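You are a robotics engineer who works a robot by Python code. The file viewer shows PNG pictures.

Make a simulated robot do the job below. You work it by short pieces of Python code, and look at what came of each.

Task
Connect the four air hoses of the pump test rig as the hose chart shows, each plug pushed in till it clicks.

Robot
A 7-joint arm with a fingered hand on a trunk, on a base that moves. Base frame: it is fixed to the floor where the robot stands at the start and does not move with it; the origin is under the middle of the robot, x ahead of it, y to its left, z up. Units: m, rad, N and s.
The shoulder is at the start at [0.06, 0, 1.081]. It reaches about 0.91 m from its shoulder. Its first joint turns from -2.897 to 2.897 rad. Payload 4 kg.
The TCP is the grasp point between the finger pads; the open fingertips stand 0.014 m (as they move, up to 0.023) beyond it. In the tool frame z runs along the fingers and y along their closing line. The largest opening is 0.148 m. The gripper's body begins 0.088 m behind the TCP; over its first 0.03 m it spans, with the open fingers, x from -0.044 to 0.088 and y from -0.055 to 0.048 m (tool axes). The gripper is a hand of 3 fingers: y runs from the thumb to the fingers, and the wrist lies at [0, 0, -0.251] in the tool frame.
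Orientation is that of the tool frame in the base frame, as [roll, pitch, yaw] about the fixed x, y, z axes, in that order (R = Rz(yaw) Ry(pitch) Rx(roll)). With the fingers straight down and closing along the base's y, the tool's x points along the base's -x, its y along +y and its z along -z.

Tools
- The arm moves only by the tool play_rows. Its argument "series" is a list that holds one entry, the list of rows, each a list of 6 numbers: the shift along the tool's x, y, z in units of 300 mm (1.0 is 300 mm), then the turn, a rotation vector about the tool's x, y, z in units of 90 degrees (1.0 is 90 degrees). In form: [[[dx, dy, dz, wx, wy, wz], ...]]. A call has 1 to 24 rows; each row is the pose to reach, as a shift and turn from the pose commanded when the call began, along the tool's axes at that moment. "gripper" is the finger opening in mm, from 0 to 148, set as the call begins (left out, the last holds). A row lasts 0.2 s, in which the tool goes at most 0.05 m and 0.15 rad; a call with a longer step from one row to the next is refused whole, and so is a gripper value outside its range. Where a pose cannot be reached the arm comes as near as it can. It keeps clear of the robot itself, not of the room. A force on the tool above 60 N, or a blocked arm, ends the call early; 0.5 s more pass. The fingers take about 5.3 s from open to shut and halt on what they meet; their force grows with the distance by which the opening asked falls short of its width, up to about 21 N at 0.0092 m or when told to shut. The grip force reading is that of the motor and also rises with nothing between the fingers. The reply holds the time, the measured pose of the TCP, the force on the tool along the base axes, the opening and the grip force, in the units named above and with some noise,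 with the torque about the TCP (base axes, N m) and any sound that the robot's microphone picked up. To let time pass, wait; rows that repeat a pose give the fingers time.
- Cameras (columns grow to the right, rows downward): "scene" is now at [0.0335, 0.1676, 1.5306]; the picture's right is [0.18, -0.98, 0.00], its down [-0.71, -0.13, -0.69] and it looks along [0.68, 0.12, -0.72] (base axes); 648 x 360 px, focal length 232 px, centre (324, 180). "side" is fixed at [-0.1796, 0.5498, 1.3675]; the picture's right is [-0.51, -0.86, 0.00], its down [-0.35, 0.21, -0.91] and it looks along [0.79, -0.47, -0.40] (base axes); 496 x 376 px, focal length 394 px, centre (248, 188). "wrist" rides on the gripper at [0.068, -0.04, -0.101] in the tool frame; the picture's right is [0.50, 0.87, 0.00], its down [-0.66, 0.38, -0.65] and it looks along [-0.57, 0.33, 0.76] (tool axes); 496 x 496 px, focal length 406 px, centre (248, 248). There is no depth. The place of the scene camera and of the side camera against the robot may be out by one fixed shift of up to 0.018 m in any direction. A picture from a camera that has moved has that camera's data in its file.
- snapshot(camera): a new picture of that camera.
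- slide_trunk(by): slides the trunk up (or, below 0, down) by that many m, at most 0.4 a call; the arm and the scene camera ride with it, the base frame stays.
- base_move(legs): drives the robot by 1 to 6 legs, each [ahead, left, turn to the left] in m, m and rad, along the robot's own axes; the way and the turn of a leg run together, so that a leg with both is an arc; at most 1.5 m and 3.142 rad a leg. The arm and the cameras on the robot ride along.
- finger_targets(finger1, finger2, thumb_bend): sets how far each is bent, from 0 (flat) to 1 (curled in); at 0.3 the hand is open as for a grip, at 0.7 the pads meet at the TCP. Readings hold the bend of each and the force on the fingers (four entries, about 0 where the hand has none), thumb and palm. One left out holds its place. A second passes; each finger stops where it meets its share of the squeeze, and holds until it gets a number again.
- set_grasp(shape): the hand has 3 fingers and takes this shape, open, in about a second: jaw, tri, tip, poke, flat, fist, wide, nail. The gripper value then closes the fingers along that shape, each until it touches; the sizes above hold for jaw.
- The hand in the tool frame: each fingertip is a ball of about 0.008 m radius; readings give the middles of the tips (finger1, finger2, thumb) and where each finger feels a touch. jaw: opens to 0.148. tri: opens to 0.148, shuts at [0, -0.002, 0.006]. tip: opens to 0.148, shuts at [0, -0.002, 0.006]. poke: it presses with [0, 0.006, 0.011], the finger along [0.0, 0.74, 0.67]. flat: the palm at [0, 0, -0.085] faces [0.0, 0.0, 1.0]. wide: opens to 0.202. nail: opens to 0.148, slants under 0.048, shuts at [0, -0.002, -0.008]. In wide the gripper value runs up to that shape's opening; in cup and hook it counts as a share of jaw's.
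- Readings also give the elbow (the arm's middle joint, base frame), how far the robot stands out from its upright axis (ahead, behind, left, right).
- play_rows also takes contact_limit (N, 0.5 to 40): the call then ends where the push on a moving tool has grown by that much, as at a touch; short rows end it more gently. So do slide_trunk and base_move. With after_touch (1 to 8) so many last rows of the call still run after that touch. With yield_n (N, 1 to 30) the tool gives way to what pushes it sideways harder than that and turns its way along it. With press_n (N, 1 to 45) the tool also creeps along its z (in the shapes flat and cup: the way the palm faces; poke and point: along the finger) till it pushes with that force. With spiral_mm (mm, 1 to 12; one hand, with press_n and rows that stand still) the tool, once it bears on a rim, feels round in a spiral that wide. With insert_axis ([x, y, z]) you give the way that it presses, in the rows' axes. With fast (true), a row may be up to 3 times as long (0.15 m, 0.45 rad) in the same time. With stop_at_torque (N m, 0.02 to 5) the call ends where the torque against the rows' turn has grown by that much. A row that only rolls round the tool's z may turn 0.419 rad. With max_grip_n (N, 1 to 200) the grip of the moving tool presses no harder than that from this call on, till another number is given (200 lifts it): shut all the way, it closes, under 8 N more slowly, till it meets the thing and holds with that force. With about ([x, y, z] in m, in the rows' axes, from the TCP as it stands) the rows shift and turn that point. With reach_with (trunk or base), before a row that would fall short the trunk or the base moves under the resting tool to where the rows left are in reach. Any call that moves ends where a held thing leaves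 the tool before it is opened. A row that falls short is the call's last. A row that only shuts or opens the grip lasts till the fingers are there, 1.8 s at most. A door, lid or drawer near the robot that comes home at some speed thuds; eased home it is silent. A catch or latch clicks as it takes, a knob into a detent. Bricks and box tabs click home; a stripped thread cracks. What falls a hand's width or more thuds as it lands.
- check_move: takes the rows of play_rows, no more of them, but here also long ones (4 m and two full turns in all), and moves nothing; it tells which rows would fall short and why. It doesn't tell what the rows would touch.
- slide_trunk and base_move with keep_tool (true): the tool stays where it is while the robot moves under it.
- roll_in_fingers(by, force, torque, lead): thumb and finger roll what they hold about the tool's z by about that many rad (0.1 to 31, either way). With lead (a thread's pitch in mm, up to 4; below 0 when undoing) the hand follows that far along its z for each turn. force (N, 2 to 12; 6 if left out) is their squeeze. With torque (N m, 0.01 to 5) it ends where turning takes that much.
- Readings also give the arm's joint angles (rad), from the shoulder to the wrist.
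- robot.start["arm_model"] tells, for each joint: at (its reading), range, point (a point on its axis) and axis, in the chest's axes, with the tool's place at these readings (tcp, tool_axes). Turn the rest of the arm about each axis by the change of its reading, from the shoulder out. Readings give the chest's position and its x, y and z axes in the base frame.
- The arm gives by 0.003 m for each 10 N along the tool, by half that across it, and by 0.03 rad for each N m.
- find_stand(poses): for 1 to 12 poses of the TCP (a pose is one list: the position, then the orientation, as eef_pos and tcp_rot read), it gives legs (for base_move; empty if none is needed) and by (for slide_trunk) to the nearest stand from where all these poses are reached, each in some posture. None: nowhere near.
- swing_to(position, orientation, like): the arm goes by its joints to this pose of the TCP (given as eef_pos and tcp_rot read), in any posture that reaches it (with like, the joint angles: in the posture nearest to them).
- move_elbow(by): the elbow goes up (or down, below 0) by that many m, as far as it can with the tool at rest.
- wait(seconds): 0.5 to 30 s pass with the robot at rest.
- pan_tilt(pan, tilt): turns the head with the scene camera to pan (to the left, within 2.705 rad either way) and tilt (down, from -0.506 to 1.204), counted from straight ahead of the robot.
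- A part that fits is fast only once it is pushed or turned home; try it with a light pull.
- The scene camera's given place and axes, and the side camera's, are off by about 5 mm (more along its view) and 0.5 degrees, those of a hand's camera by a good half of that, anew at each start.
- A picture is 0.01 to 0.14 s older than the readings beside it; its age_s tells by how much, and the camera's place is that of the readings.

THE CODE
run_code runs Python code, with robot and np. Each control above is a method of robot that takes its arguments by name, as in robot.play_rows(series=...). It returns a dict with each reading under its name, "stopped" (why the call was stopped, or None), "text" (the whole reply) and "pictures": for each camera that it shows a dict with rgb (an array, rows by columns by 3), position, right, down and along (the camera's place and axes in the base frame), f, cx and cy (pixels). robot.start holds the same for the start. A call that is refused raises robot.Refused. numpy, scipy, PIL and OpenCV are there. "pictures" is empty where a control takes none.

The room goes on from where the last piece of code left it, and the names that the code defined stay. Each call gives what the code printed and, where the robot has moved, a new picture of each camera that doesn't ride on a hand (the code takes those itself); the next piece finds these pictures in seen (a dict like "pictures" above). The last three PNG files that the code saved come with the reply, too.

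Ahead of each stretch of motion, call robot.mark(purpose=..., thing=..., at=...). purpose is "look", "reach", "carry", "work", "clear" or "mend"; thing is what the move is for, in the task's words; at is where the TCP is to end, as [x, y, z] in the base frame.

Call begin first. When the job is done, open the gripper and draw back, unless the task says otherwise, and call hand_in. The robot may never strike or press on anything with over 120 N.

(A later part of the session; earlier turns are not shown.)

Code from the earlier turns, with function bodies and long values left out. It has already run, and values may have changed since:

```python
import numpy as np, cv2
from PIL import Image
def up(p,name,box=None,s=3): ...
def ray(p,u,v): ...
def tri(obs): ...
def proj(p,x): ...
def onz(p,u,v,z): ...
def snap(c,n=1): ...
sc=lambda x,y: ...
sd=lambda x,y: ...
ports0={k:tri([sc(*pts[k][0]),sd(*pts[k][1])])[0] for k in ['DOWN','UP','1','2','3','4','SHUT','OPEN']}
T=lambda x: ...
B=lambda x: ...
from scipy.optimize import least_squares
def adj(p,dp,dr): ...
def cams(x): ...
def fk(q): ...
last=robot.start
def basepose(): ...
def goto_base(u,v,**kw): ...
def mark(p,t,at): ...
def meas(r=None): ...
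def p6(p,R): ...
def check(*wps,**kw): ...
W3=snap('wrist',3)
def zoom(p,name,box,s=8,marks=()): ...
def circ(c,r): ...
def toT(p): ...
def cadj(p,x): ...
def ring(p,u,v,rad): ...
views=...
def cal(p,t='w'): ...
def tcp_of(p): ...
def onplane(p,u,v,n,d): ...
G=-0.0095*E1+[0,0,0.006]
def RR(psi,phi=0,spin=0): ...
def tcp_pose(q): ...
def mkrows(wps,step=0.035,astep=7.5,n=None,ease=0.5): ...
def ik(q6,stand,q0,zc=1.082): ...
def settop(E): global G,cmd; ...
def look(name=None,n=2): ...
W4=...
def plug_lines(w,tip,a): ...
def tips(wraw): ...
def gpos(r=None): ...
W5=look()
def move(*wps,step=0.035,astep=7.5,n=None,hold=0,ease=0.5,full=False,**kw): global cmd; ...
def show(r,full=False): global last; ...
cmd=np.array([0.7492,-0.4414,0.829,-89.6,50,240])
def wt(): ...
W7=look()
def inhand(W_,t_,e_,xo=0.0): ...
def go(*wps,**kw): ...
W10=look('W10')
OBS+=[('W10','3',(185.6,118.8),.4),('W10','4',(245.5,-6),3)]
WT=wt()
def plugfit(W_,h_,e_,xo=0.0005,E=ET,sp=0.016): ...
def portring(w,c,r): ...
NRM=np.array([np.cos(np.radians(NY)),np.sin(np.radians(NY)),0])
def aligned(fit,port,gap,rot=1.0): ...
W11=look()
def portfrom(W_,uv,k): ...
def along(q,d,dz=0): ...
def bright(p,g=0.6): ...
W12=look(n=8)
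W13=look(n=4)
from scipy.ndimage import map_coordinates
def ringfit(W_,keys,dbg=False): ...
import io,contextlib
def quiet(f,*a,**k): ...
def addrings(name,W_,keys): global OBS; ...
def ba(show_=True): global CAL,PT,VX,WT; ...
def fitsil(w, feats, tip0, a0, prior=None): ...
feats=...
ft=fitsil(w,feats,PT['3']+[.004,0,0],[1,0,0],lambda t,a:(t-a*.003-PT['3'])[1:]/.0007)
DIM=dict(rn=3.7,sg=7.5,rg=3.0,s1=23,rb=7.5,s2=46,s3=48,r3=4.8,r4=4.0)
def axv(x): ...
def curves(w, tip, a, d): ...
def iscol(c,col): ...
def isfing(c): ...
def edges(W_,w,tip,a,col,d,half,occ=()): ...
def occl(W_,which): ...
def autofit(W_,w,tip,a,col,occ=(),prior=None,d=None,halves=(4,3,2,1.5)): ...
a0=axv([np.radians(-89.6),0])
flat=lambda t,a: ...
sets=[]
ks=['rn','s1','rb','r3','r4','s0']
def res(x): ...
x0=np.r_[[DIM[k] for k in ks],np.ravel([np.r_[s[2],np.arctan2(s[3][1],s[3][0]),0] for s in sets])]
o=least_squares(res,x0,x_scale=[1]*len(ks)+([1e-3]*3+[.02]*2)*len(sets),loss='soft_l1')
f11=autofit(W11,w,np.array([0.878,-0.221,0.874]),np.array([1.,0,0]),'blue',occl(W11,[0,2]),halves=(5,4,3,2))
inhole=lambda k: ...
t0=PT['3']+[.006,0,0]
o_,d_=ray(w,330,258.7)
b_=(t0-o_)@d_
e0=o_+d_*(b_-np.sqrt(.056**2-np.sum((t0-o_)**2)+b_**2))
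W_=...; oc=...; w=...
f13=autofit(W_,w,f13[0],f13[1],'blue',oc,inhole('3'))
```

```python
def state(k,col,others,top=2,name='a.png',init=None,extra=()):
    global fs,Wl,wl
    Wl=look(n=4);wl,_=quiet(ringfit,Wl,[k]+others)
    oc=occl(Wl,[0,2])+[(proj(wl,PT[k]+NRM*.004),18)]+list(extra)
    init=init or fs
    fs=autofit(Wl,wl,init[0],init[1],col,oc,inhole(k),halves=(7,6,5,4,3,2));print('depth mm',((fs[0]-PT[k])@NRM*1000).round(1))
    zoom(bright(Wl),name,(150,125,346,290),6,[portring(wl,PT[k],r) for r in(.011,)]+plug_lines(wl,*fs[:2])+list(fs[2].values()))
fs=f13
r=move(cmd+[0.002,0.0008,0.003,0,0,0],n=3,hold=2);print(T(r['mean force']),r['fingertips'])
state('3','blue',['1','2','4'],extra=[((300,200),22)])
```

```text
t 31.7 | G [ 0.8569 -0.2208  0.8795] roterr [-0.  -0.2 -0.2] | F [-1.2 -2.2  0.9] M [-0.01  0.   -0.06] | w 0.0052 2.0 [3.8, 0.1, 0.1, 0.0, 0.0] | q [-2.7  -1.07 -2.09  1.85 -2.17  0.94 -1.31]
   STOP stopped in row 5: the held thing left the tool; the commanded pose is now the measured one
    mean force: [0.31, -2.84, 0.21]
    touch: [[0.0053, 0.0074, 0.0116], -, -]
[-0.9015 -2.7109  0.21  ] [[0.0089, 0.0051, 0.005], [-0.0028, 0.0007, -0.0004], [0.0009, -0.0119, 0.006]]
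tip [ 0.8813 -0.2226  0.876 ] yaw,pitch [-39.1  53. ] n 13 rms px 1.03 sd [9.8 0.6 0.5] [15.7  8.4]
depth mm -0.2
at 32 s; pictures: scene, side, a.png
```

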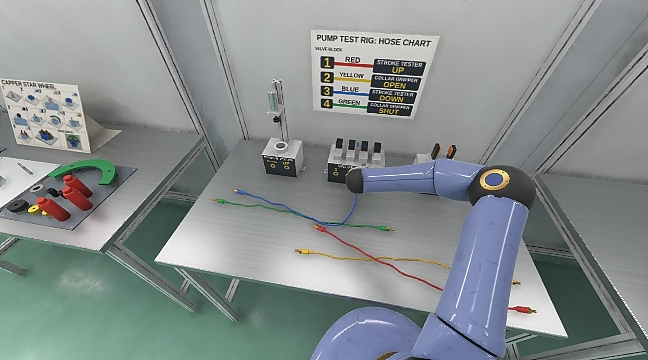

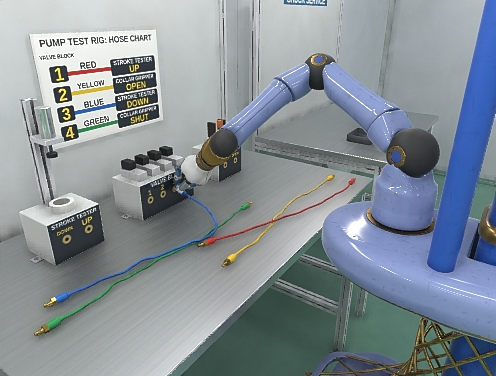

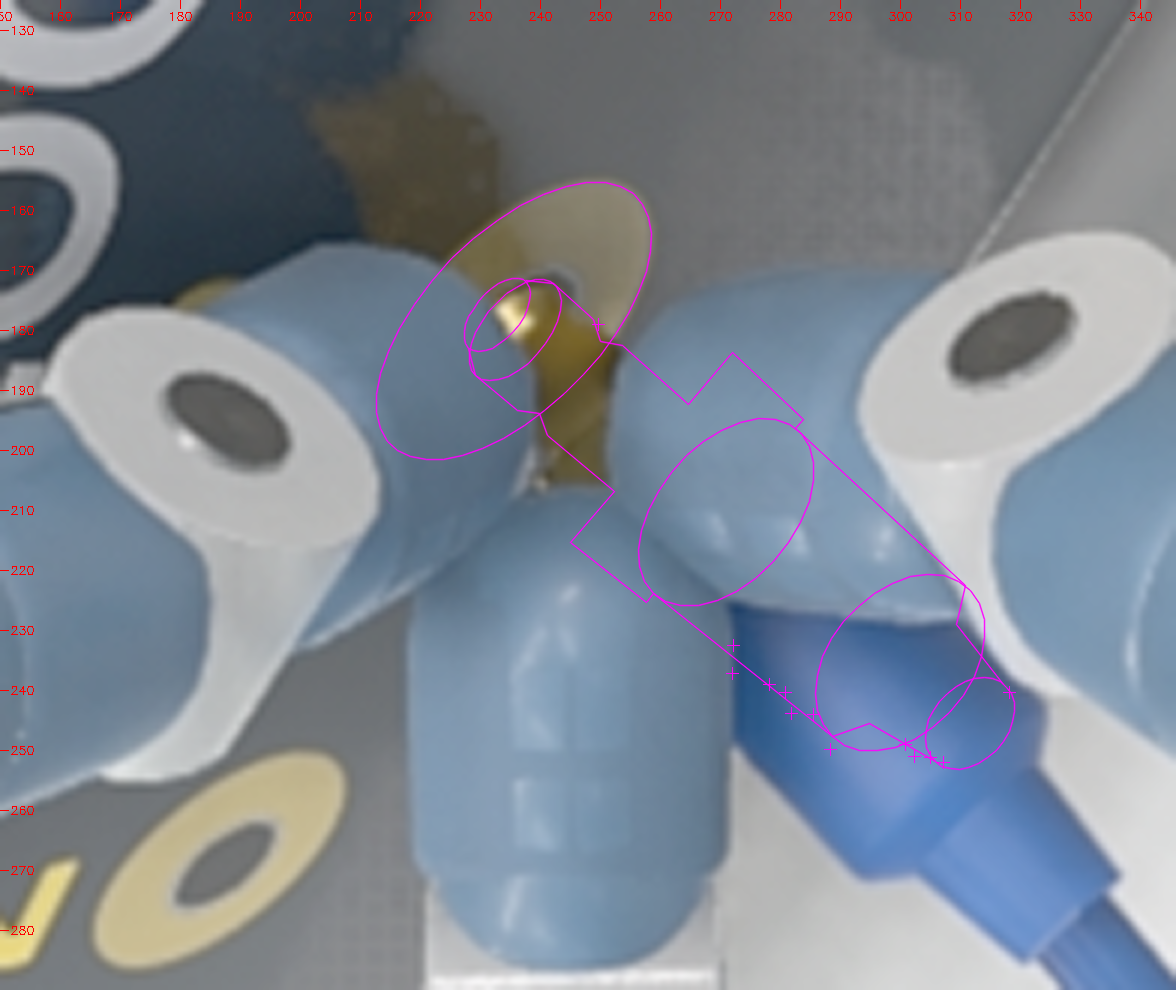

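```python
mark('mend','blue hose plug in valve block port 3',[0.835,-0.221,0.881])
cmd[:3]=gpos()
r=move(cmd+[-0.001,-0.001,0.002,0,0,0],n=2,hold=4,gripper=33)
print(r['fingertips'])
Wl=look(n=4);up(Wl,'a.png',None,2);zoom(snap('side',6),'b.png',(160,165,230,230),14)
```

```text
t 33.4 | G [ 0.8527 -0.2211  0.8805] roterr [ 0.1 -0.  -0. ] | F [-9.   0.9 -3.8] M [-0.    0.01  0.09] | w 0.0339 0.0 [0.0, 0.1, 0.0, 0.0, 8.5] | q [-2.69 -1.06 -2.09  1.86 -2.17  0.94 -1.31]
    mean force: [-5.35, -2.34, -1.85]
    touch: [-, -, [-0.005, -0.024, 0.0134]]
[[0.0221, 0.0135, 0.0057], [-0.022, 0.0123, 0.0062], [-0.0001, -0.0223, 0.0049]]
at 33 s; pictures: scene, side, a.png, b.png
```

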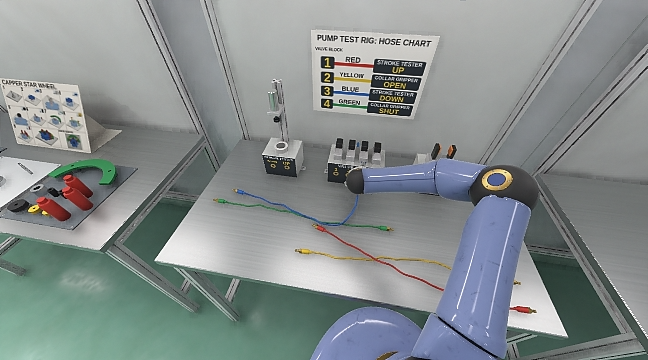

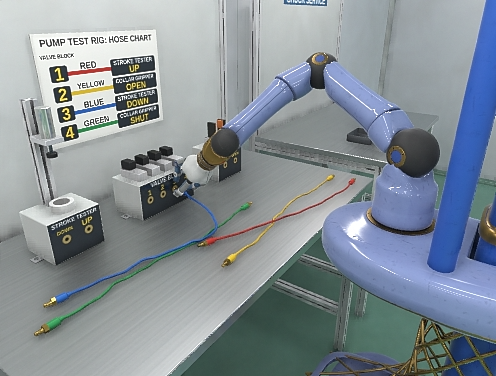

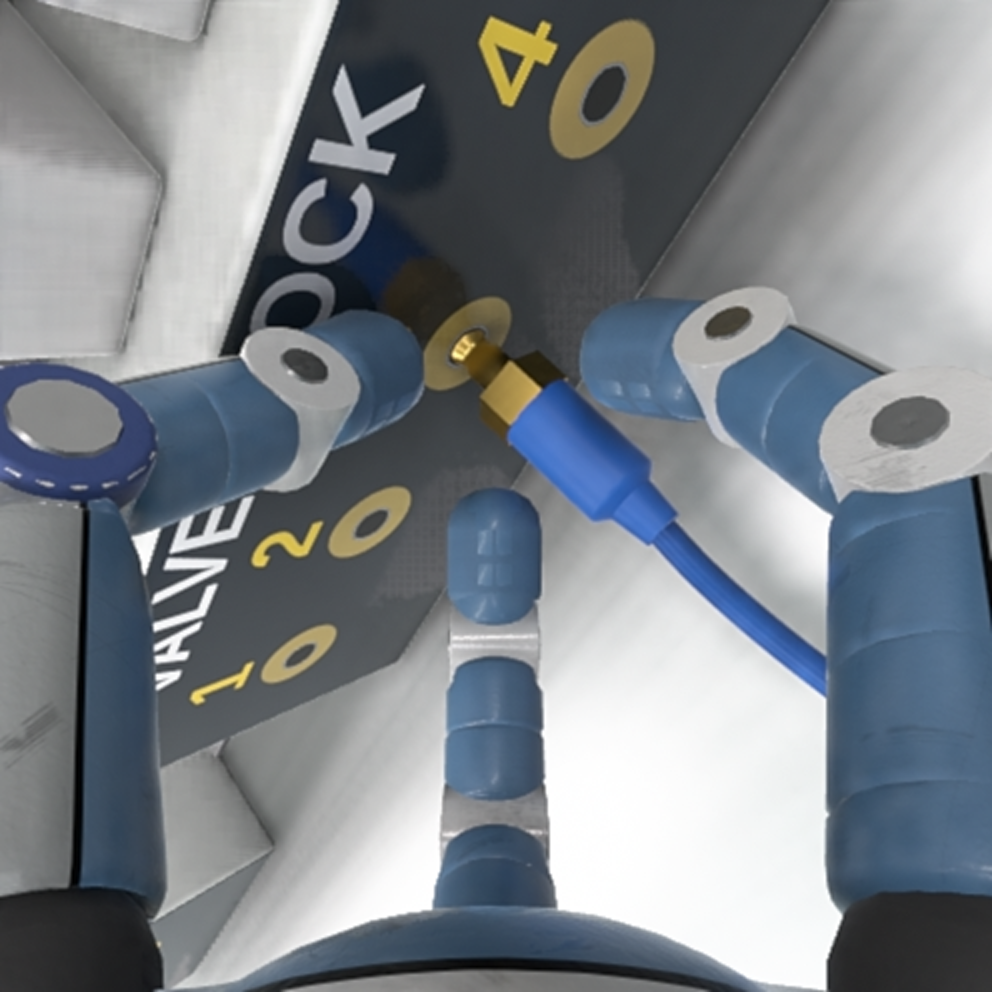

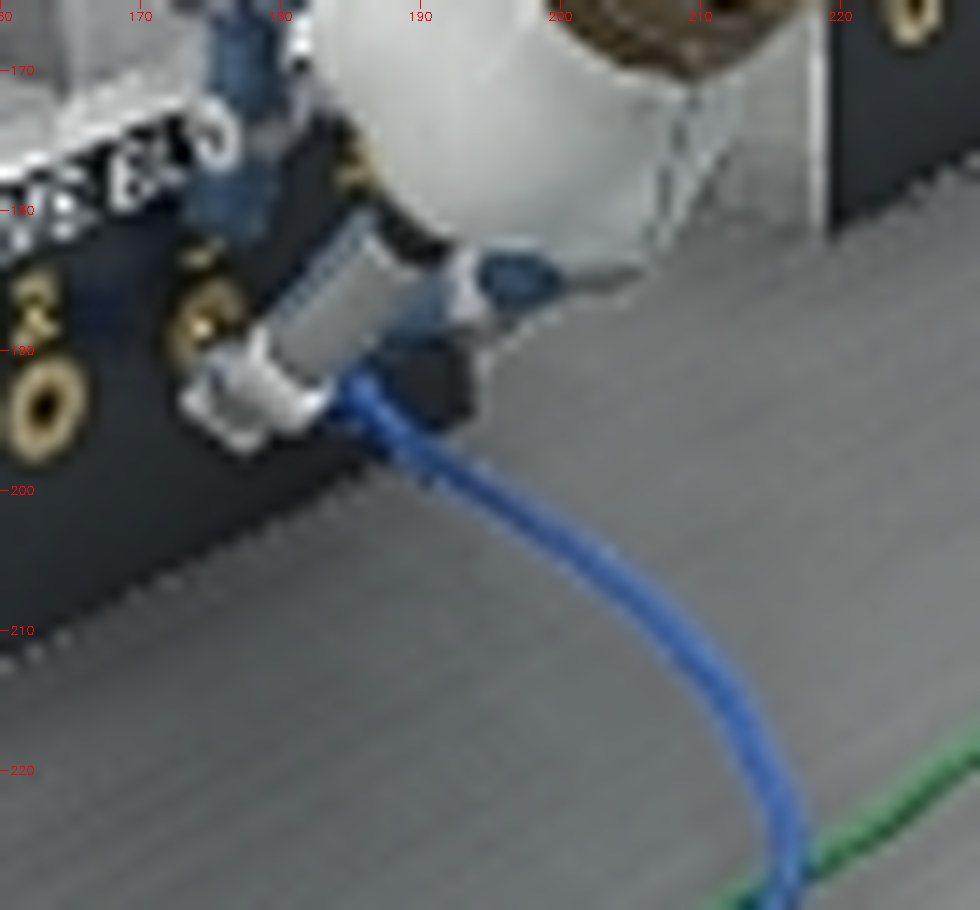

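```python
def init_in(w,k,end,depth=0.005):
    t0=PT[k]+NRM*depth;o_,d_=ray(w,*end);b_=(t0-o_)@d_;e0=o_+d_*(b_-np.sqrt(max(0,.056**2-np.sum((t0-o_)**2)+b_**2)));return t0,(t0-e0)/np.linalg.norm(t0-e0)
W14=Wl;wl,sh=ringfit(Wl,['1','2','3','4']);p,R=tcp_of(Wl);print(p+R@last['touch'][2]+sh,p+R@G+sh,cmd)
state('3','blue',['1','2','4'],init=init_in(wl,'3',(332,264.5),0.004))
print([fs[0]-fs[1]*s for s in(.04,.048,.053)])
```

```text
ringfit shift [ 0.0005 -0.0011  0.0011] 115 0.26
[ 0.8814 -0.2184  0.9   ] [ 0.8529 -0.2215  0.8805] [  0.8559  -0.2218   0.8815  -3.8267  47.1369 240.    ]
tip [ 0.8855 -0.2222  0.8746] yaw,pitch [-2.   7.4] n 43 rms px 0.62 sd [0.2 0.5 0.9] [1.1 1.9]
depth mm 4.1
[array([ 0.8458, -0.2208,  0.8695]), array([ 0.8379, -0.2205,  0.8685]), array([ 0.833 , -0.2203,  0.8678])]
at 33 s; pictures: a.png
```

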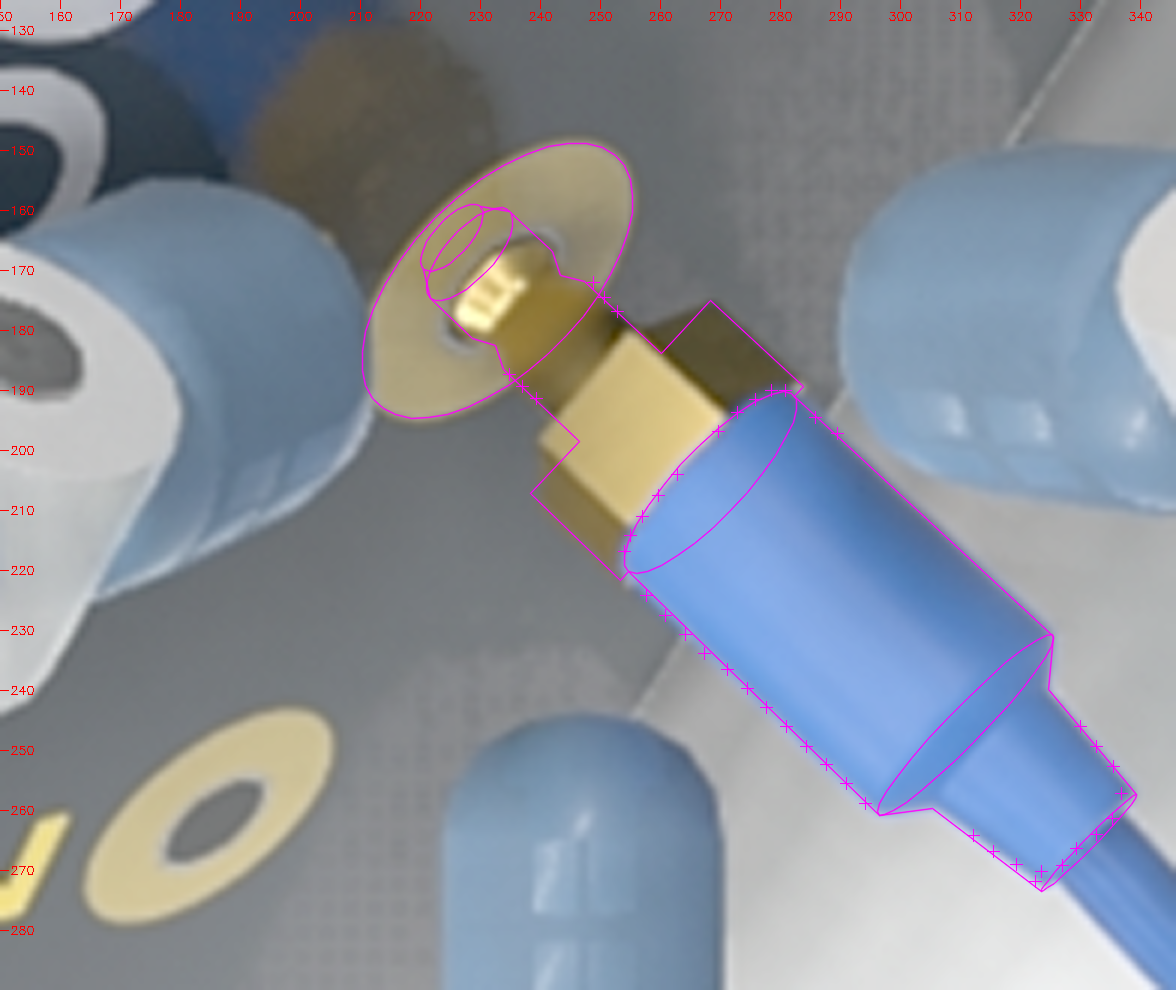

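```python
r=go([0.842,-0.221,0.877,-2,50,240],[0.8300,-0.2198,0.8628,0,55,240],n=6,gripper=26)
r=show(robot.finger_targets(finger1=0.85,finger2=0.85,thumb_bend=0.66));print(r['fingertips'],r['bend'])
state('3','blue',['1','2','4'])
def rel():
    p,R=meas();t,a=fs[:2];l=np.cross([0,0,1.],a);l/=np.linalg.norm(l);u=np.cross(a,l)
    for k in('fingertips','touch'):
        print(k,'(s,left,up)',[None if f is None else (np.array([(t-p-R@f)@a,(p+R@f-t)@l,(p+R@f-t)@u])*1000).round(1) for f in last.get(k,[])])
rel()
```

```text
t 35.1 | G [ 0.8306 -0.2196  0.8631] roterr [-0.1  0.1 -0.5] | F [ 0.1  0.9 -0.2] M [0.04 0.01 0.  ] | w 0.0271 0.0 [0.0, 0.0, 0.0, 0.0, 0.0] | q [-2.66 -1.12 -2.12  2.03 -2.51  1.05 -1.09]
t 36.2 | G [ 0.8301 -0.2184  0.8632] roterr [-0.1 -0.2 -0.5] | F [-0.6 -0.2  2.6] M [ 0.01 -0.12 -0.01] | w 0.0079 10.0 [5.6, 4.8, 0.1, 0.1, 10.0] | q [-2.66 -1.12 -2.12  2.04 -2.52  1.06 -1.08]
    mean force: [-0.49, -0.09, 1.12]
    touch: [[0.0046, 0.0035, 0.003], [-0.0037, 0.0045, 0.0021], [-0.0008, -0.0119, 0.0098]]
[[0.0102, 0.0042, 0.0016], [-0.0092, 0.0035, 0.0023], [0.0007, -0.0154, 0.0066]] [0.7, 0.7, 0.67]
tip [ 0.8846 -0.2222  0.8739] yaw,pitch [-1.2  5.3] n 24 rms px 0.57 sd [0.9 0.3 0.4] [1.2 1.5]
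depth mm 3.1
fingertips (s,left,up) [array([55.1, -7.6,  1.2]), array([54.3, 11.9,  1.3]), array([38.7,  2.2, 13. ])]
touch (s,left,up) [array([53.6, -1.9,  0.9]), array([55.1,  6.3,  0.7]), array([38.6,  3.7,  8.3])]
at 36 s; pictures: scene, side, a.png
```

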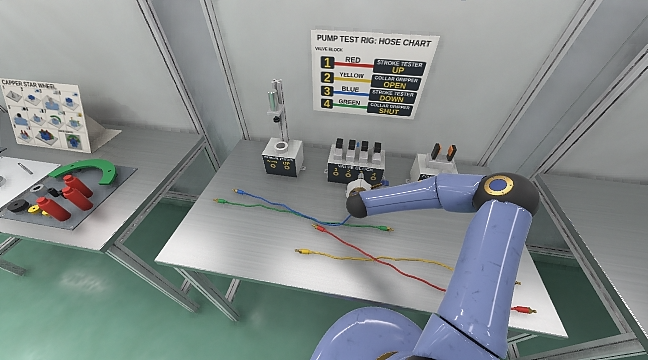

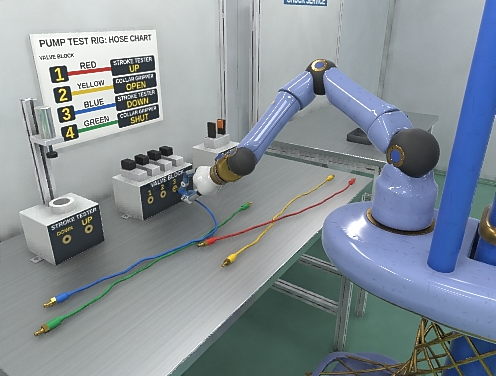

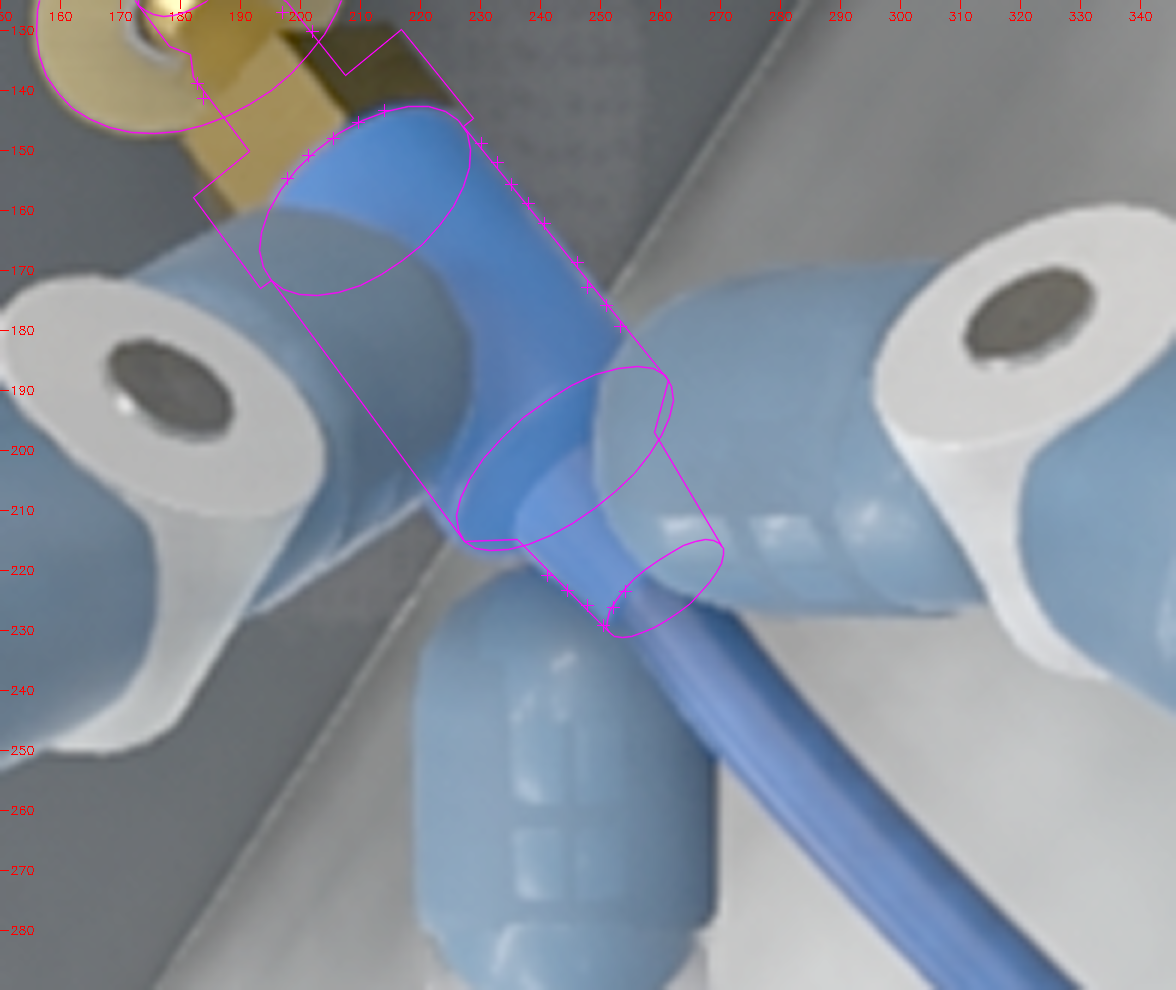

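```python
r=show(robot.finger_targets(finger1=0.85,finger2=0.85,thumb_bend=0.64));print(r['fingertips'],r['bend'])
r=move(cmd+[0.003,-0.0012,0.0048,0,0,0],n=3,hold=2);print(T(r['mean force']),r['fingertips'])
def state(k,col,others,name='a.png',init=None,extra=(),oc=(0,2)):
    global fs,Wl,wl,shl
    Wl=look(n=4);wl,shl=quiet(ringfit,Wl,[k]+others)
    oc=occl(Wl,oc)+[(proj(wl,PT[k]+NRM*.004),18)]+list(extra)
    init=init or fs
    fs=autofit(Wl,wl,init[0],init[1],col,oc,inhole(k),halves=(7,6,5,4,3,2));print('depth mm',((fs[0]-PT[k])@NRM*1000).round(1))
    zoom(bright(Wl),name,(140,90,356,280),5,[portring(wl,PT[k],r) for r in(.011,)]+plug_lines(wl,*fs[:2])+list(fs[2].values()))
def rel():
    p,R=tcp_of(Wl);p=p+shl;t,a=fs[:2];l=np.cross([0,0,1.],a);l/=np.linalg.norm(l);u=np.cross(a,l)
    for k in('fingertips','touch'):
        print(k,'(s,left,up)',[None if f is None else (np.array([(t-p-R@f)@a,(p+R@f-t)@l,(p+R@f-t)@u])*1000).round(1) for f in last.get(k,[])])
state('3','blue',['1','2','4'],init=(PT['3']+NRM*.005,NRM));rel()
```

```text
t 37.2 | G [ 0.8295 -0.2197  0.8622] roterr [-0.1  0.  -0.5] | F [-1.4 -0.4  0. ] M [ 0.03  0.02 -0.02] | w 0.0116 6.8 [6.8, 5.8, 0.1, 0.1, 0.4] | q [-2.66 -1.12 -2.12  2.03 -2.51  1.05 -1.09]
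    mean force: [-0.88, -0.55, 0.79]
    touch: [[0.0049, 0.0013, 0.0018], [-0.0039, 0.0004, 0.0015], [-0.0002, -0.0158, 0.0118]]
[[0.0101, 0.0023, 0.0007], [-0.0082, 0.0024, 0.001], [0.0003, -0.0219, 0.0079]] [0.71, 0.71, 0.64]
t 38.3 | G [ 0.832  -0.2192  0.8668] roterr [ 0.   0.3 -0.3] | F [-3.5 -0.7 -0.2] M [ 0.    0.05 -0.02] | w 0.0116 7.3 [7.3, 7.1, 0.0, 0.0, 0.1] | q [-2.65 -1.12 -2.12  2.03 -2.5   1.04 -1.1 ]
    mean force: [-4.27, -1.48, -0.99]
    touch: [[0.0043, 0.0024, 0.002], [-0.0038, 0.0005, 0.004], -]
[-4.4984  0.4336 -0.99  ] [[0.0091, 0.0016, 0.002], [-0.0082, 0.0024, 0.001], [0.0003, -0.0219, 0.0079]]
tip [ 0.8802 -0.2221  0.8771] yaw,pitch [ 6.  -5.4] n 22 rms px 1.26 sd [1.  0.4 0.6] [0.9 0.9]
depth mm -1.2
fingertips (s,left,up) [array([48.1, -2.4, -7. ]), array([47.4, 15. , -7.1]), array([30.4,  4.4, 10.5])]
touch (s,left,up) [array([48. ,  2.5, -7.7]), array([44.4, 10.2, -6.9]), None]
at 38 s; pictures: scene, side, a.png
```

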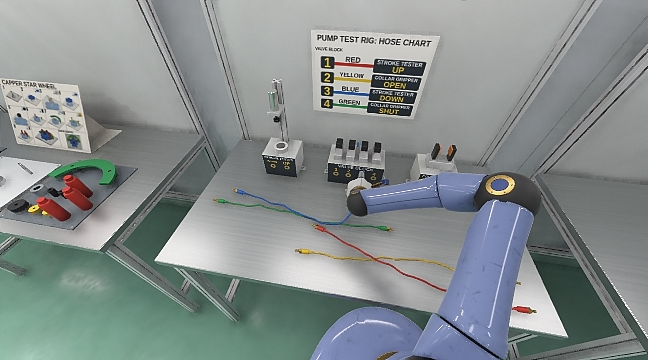

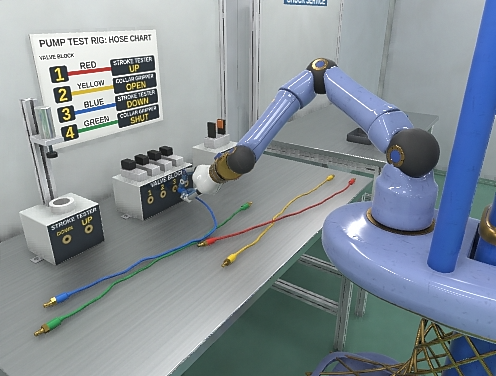

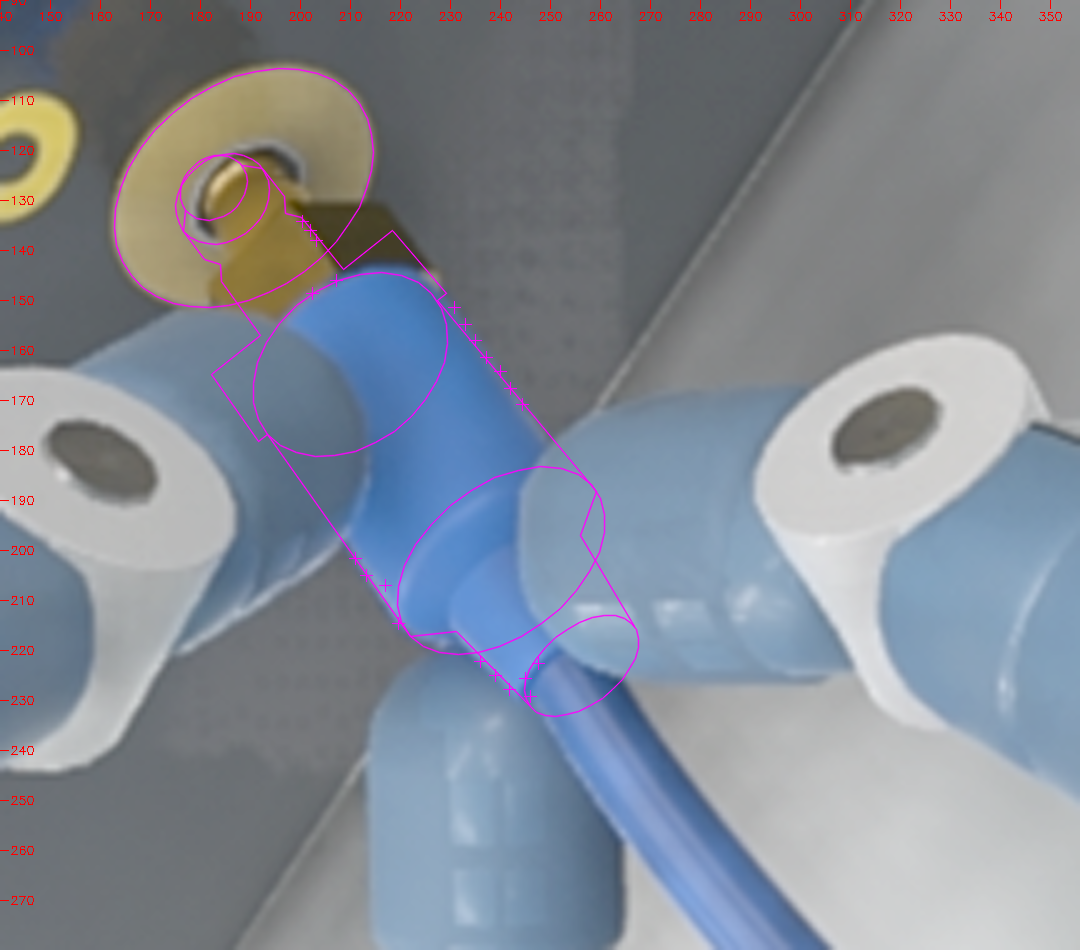

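```python
def pinch(r=None):
    r=r or last;p,R=meas(r);ts=[f for f in r.get('touch',[None]*3)[:2] if f is not None]
    return p+R@np.mean(ts,0) if len(ts)==2 else None
mark('work','blue hose plug into valve block port 3',[0.85,-0.221,0.878])
r=move(cmd+[0.005,-0.0005,-0.0005,0,0,0],n=4,ease=0,hold=2,contact_limit=15);print(T(r['mean force']),r['fingertips'],pinch())
Wl=look();zoom(bright(Wl),'a.png',(140,90,356,280),5)
```

```text
t 39.7 | G [ 0.8363 -0.2205  0.8664] roterr [ 0.   0.3 -0.3] | F [-5.5  0.7 -0.6] M [0.04 0.01 0.  ] | w 0.0117 6.5 [7.5, 7.3, 0.0, 0.0, 0.1] | q [-2.66 -1.12 -2.12  2.01 -2.49  1.03 -1.11]
    mean force: [-4.6, -2.05, -0.84]
    touch: [[0.0034, 0.0023, 0.0022], [-0.0043, 0.001, 0.0033], -]
[-5.0358  0.053  -0.84  ] [[0.0091, 0.0016, 0.002], [-0.0082, 0.0024, 0.001], [0.0003, -0.0219, 0.0079]] [ 0.8382 -0.2201  0.8747]
at 40 s; pictures: scene, side, a.png
```

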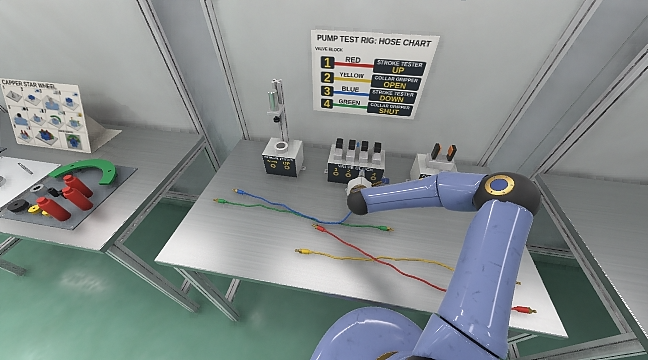

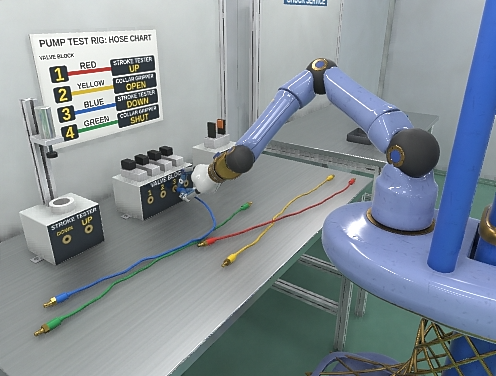

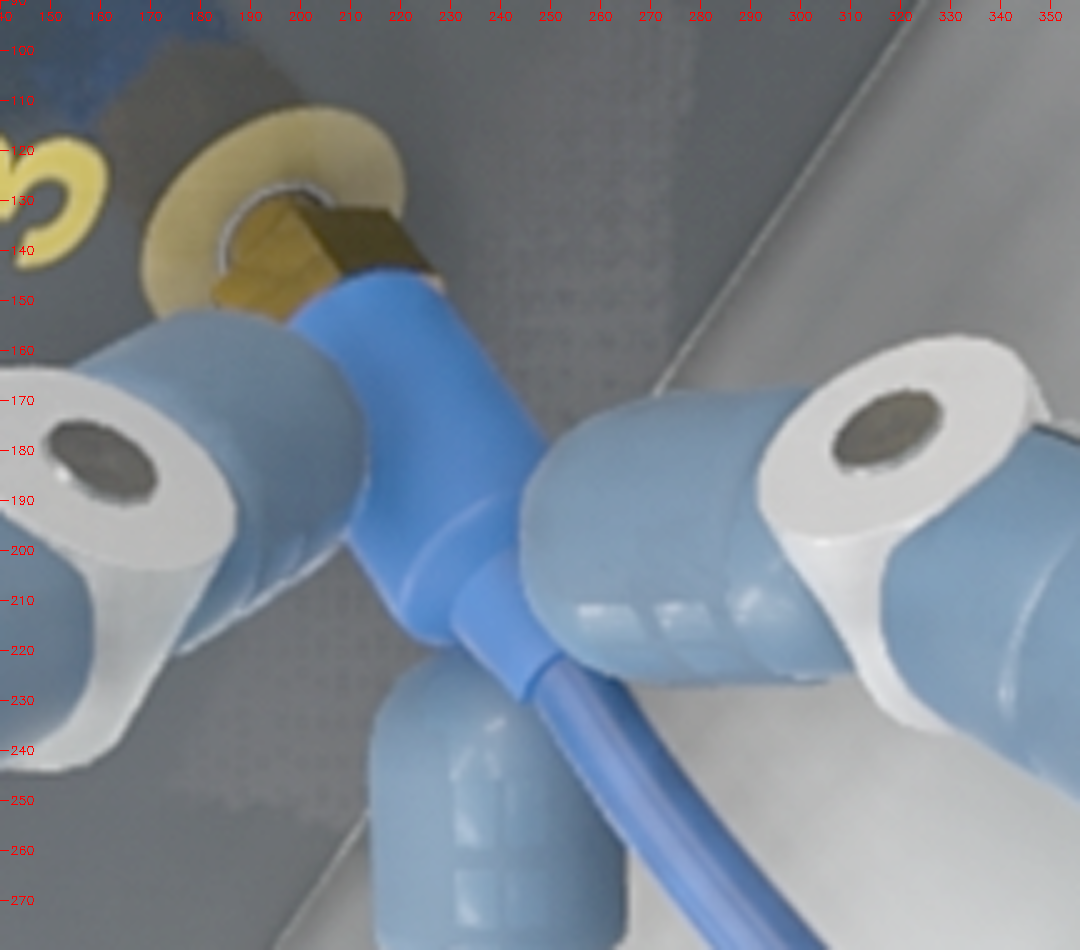

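```python
r=move(cmd+[0.009,-0.0003,-0.0005,0,0,0],n=7,ease=0,hold=2,contact_limit=13);print(T(r.get('mean force',r['force'])),r['fingertips'],pinch())
Wl=look();zoom(bright(Wl),'a.png',(140,90,356,280),5)
```

```text
t 41.7 | G [ 0.8424 -0.2213  0.8665] roterr [ 0.1  0.  -0.2] | F [-10.4  -0.5  -0.9] M [-0.01  0.05 -0.03] | w 0.0128 9.5 [9.8, 9.2, 0.1, 0.0, 0.0] | q [-2.66 -1.12 -2.12  1.99 -2.5   1.01 -1.12]
    mean force: [-9.66, -4.19, -0.73]
    touch: [[0.0045, 0.0028, 0.0034], [-0.0049, 0.0018, 0.0037], -]
    heard: snap
[-10.5274   0.2158  -0.73  ] [[0.0089, 0.0038, 0.0022], [-0.0096, 0.0046, 0.001], [0.0003, -0.0219, 0.0079]] [ 0.8445 -0.2211  0.8738]
at 42 s; pictures: scene, side, a.png
```

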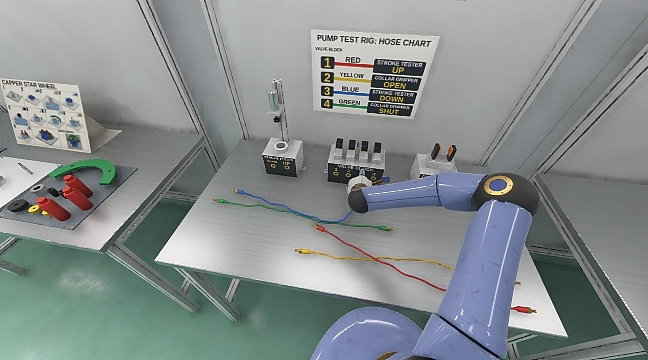

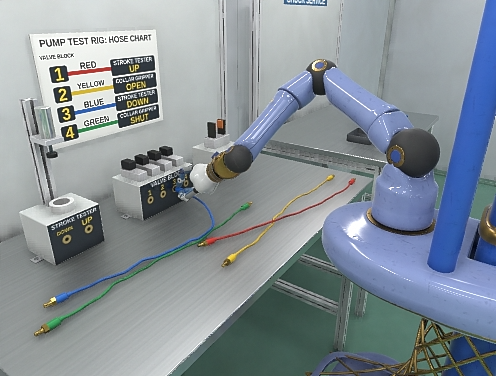

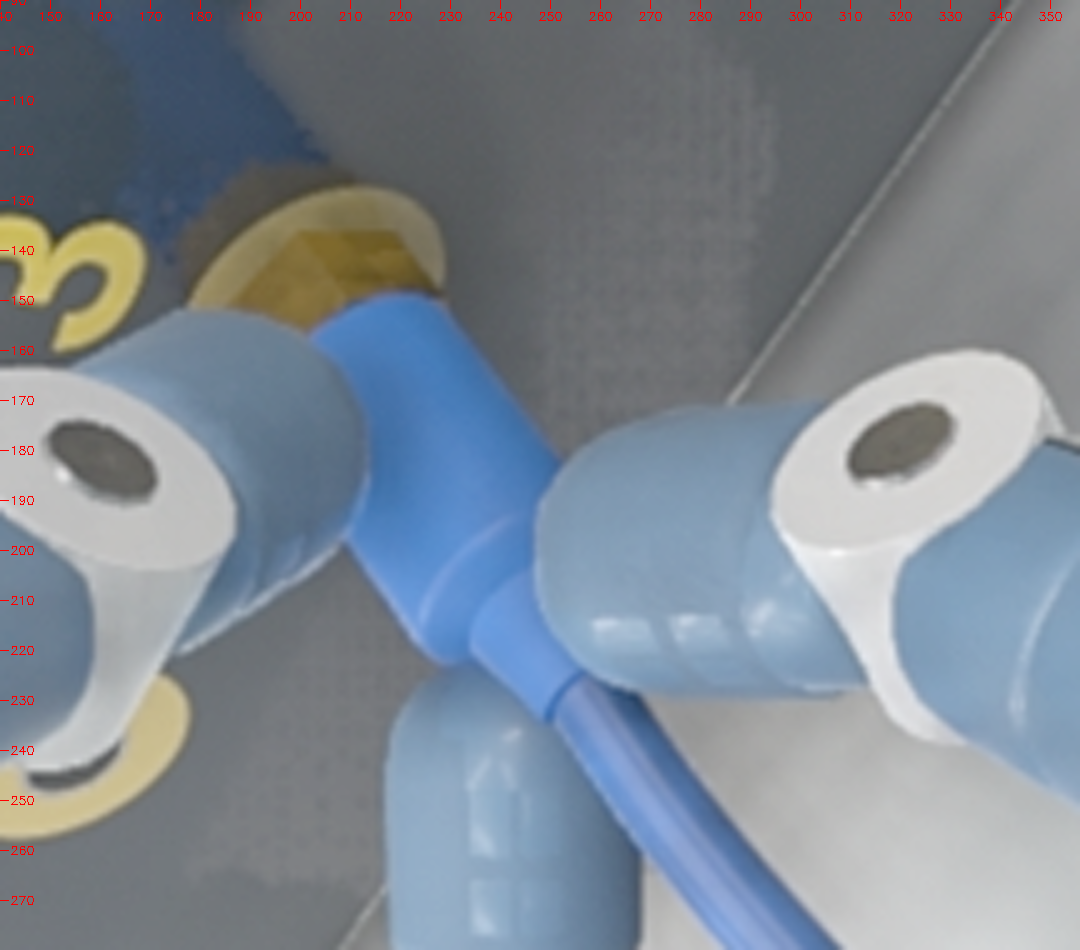

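```python
r=move(cmd+[-0.0075,0,0,0,0,0],n=3,ease=0,hold=2);print(T(r.get('mean force',r['force'])),r['fingertips'],pinch())
Wl=look();zoom(bright(Wl),'a.png',(140,90,356,280),5)
```

```text
t 42.8 | G [ 0.8415 -0.2213  0.8657] roterr [-0.  -0.2 -0.3] | F [ 2.4  0.2 -1.5] M [ 0.01  0.03 -0.02] | w 0.011 5.4 [5.6, 5.6, 0.0, 0.0, 0.0] | q [-2.65 -1.12 -2.12  2.   -2.51  1.03 -1.11]
    mean force: [1.31, 0.48, -0.97]
    touch: [[0.0043, 0.002, 0.0016], [-0.0048, 0.0009, 0.0026], -]
[ 1.3909 -0.1094 -0.97  ] [[0.0096, 0.0023, 0.0012], [-0.0091, 0.0018, 0.0008], [0.0003, -0.0219, 0.0079]] [ 0.8428 -0.2211  0.8745]
at 43 s; pictures: scene, side, a.png
```

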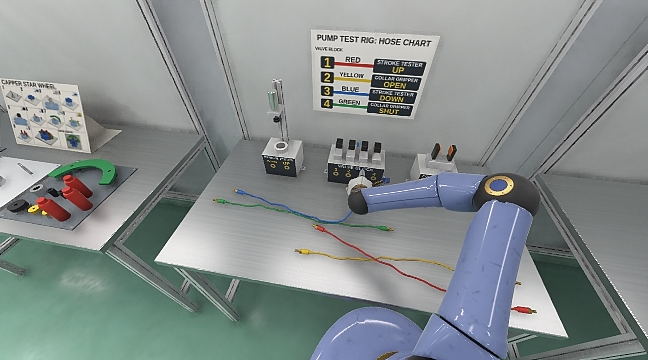

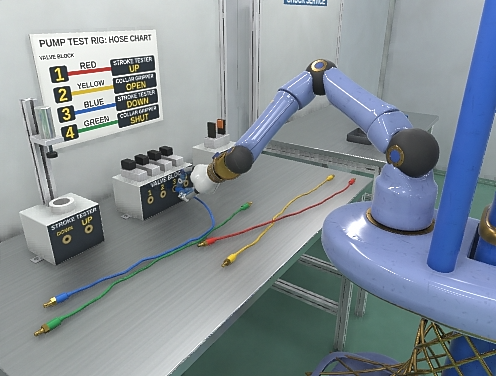

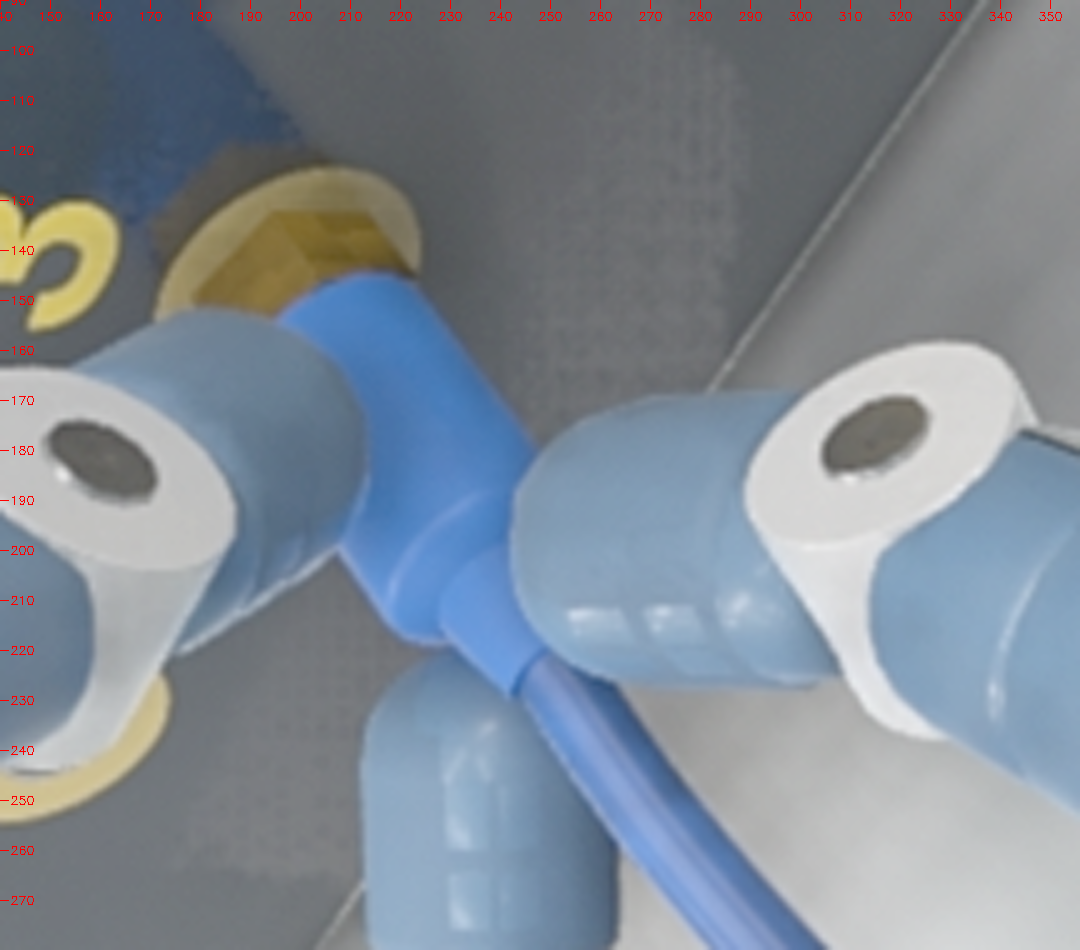

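```python
r=move(cmd+[-0.0035,0,0,0,0,0],n=2,ease=0,hold=1);print(T(r.get('mean force',r['force'])),r['fingertips'],pinch())
Wl=look();zoom(bright(Wl),'a.png',(140,90,356,280),4)
def topview(c,name,z=0.825,s=1000,box=(0.42,0.92,-0.8,0.45)):
    u0,u1,v0,v1=box;V,U=np.meshgrid(np.arange(v1,v0,-1/s),np.arange(u1,u0,-1/s))
    d=np.stack([U,V,np.full_like(U,z)],-1)-c['position'];zz=np.maximum(d@c['along'],1e-3)
    mx=(c['cx']+c['f']*(d@c['right'])/zz-.5).astype(np.float32);my=(c['cy']+c['f']*(d@c['down'])/zz-.5).astype(np.float32)
    im=cv2.remap(c['rgb'],mx,my,cv2.INTER_CUBIC);st=0.1 if s<=1500 else 0.02
    for v in np.arange(np.ceil(v0/st)*st,v1,st):
        x=int(round((v1-v)*s));cv2.putText(im,'%.2f'%v,(x-18,12),0,.4,(255,0,255),1)
        for u in np.arange(np.ceil(u0/st)*st,u1,st):
            y=int(round((u1-u)*s));cv2.drawMarker(im,(x,y),(255,0,255),0,5,1);cv2.putText(im,'%.2f'%u,(0,y+4),0,.4,(255,0,255),1)
    if name:Image.fromarray(im).save(name)
    return im
def maps(name='b.png',**k):
    global Sl,Dl
    Sl=cal(snap('scene',5),'s');Dl=cal(snap('side',5),'d')
    Image.fromarray(np.vstack([topview(Sl,None,**k),topview(Dl,None,**k)])).save(name)
maps()
```

```text
t 43.5 | G [ 0.8391 -0.2226  0.866 ] roterr [ 0.1 -0.3 -0.3] | F [ 6.8  0.4 -1.6] M [ 0.    0.   -0.02] | w 0.0101 4.6 [4.8, 4.6, 0.0, 0.0, 0.0] | q [-2.65 -1.12 -2.12  2.01 -2.51  1.03 -1.1 ]
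    touch: [[0.0032, 0.0007, 0.002], [-0.0033, 0.0019, 0.002], -]
[ 6.7877  0.4092 -1.6   ] [[0.009, 0.0007, 0.0017], [-0.0103, 0.001, 0.0008], [0.0003, -0.0219, 0.0079]] [ 0.8405 -0.2226  0.875 ]
at 44 s; pictures: scene, side, a.png, b.png
```

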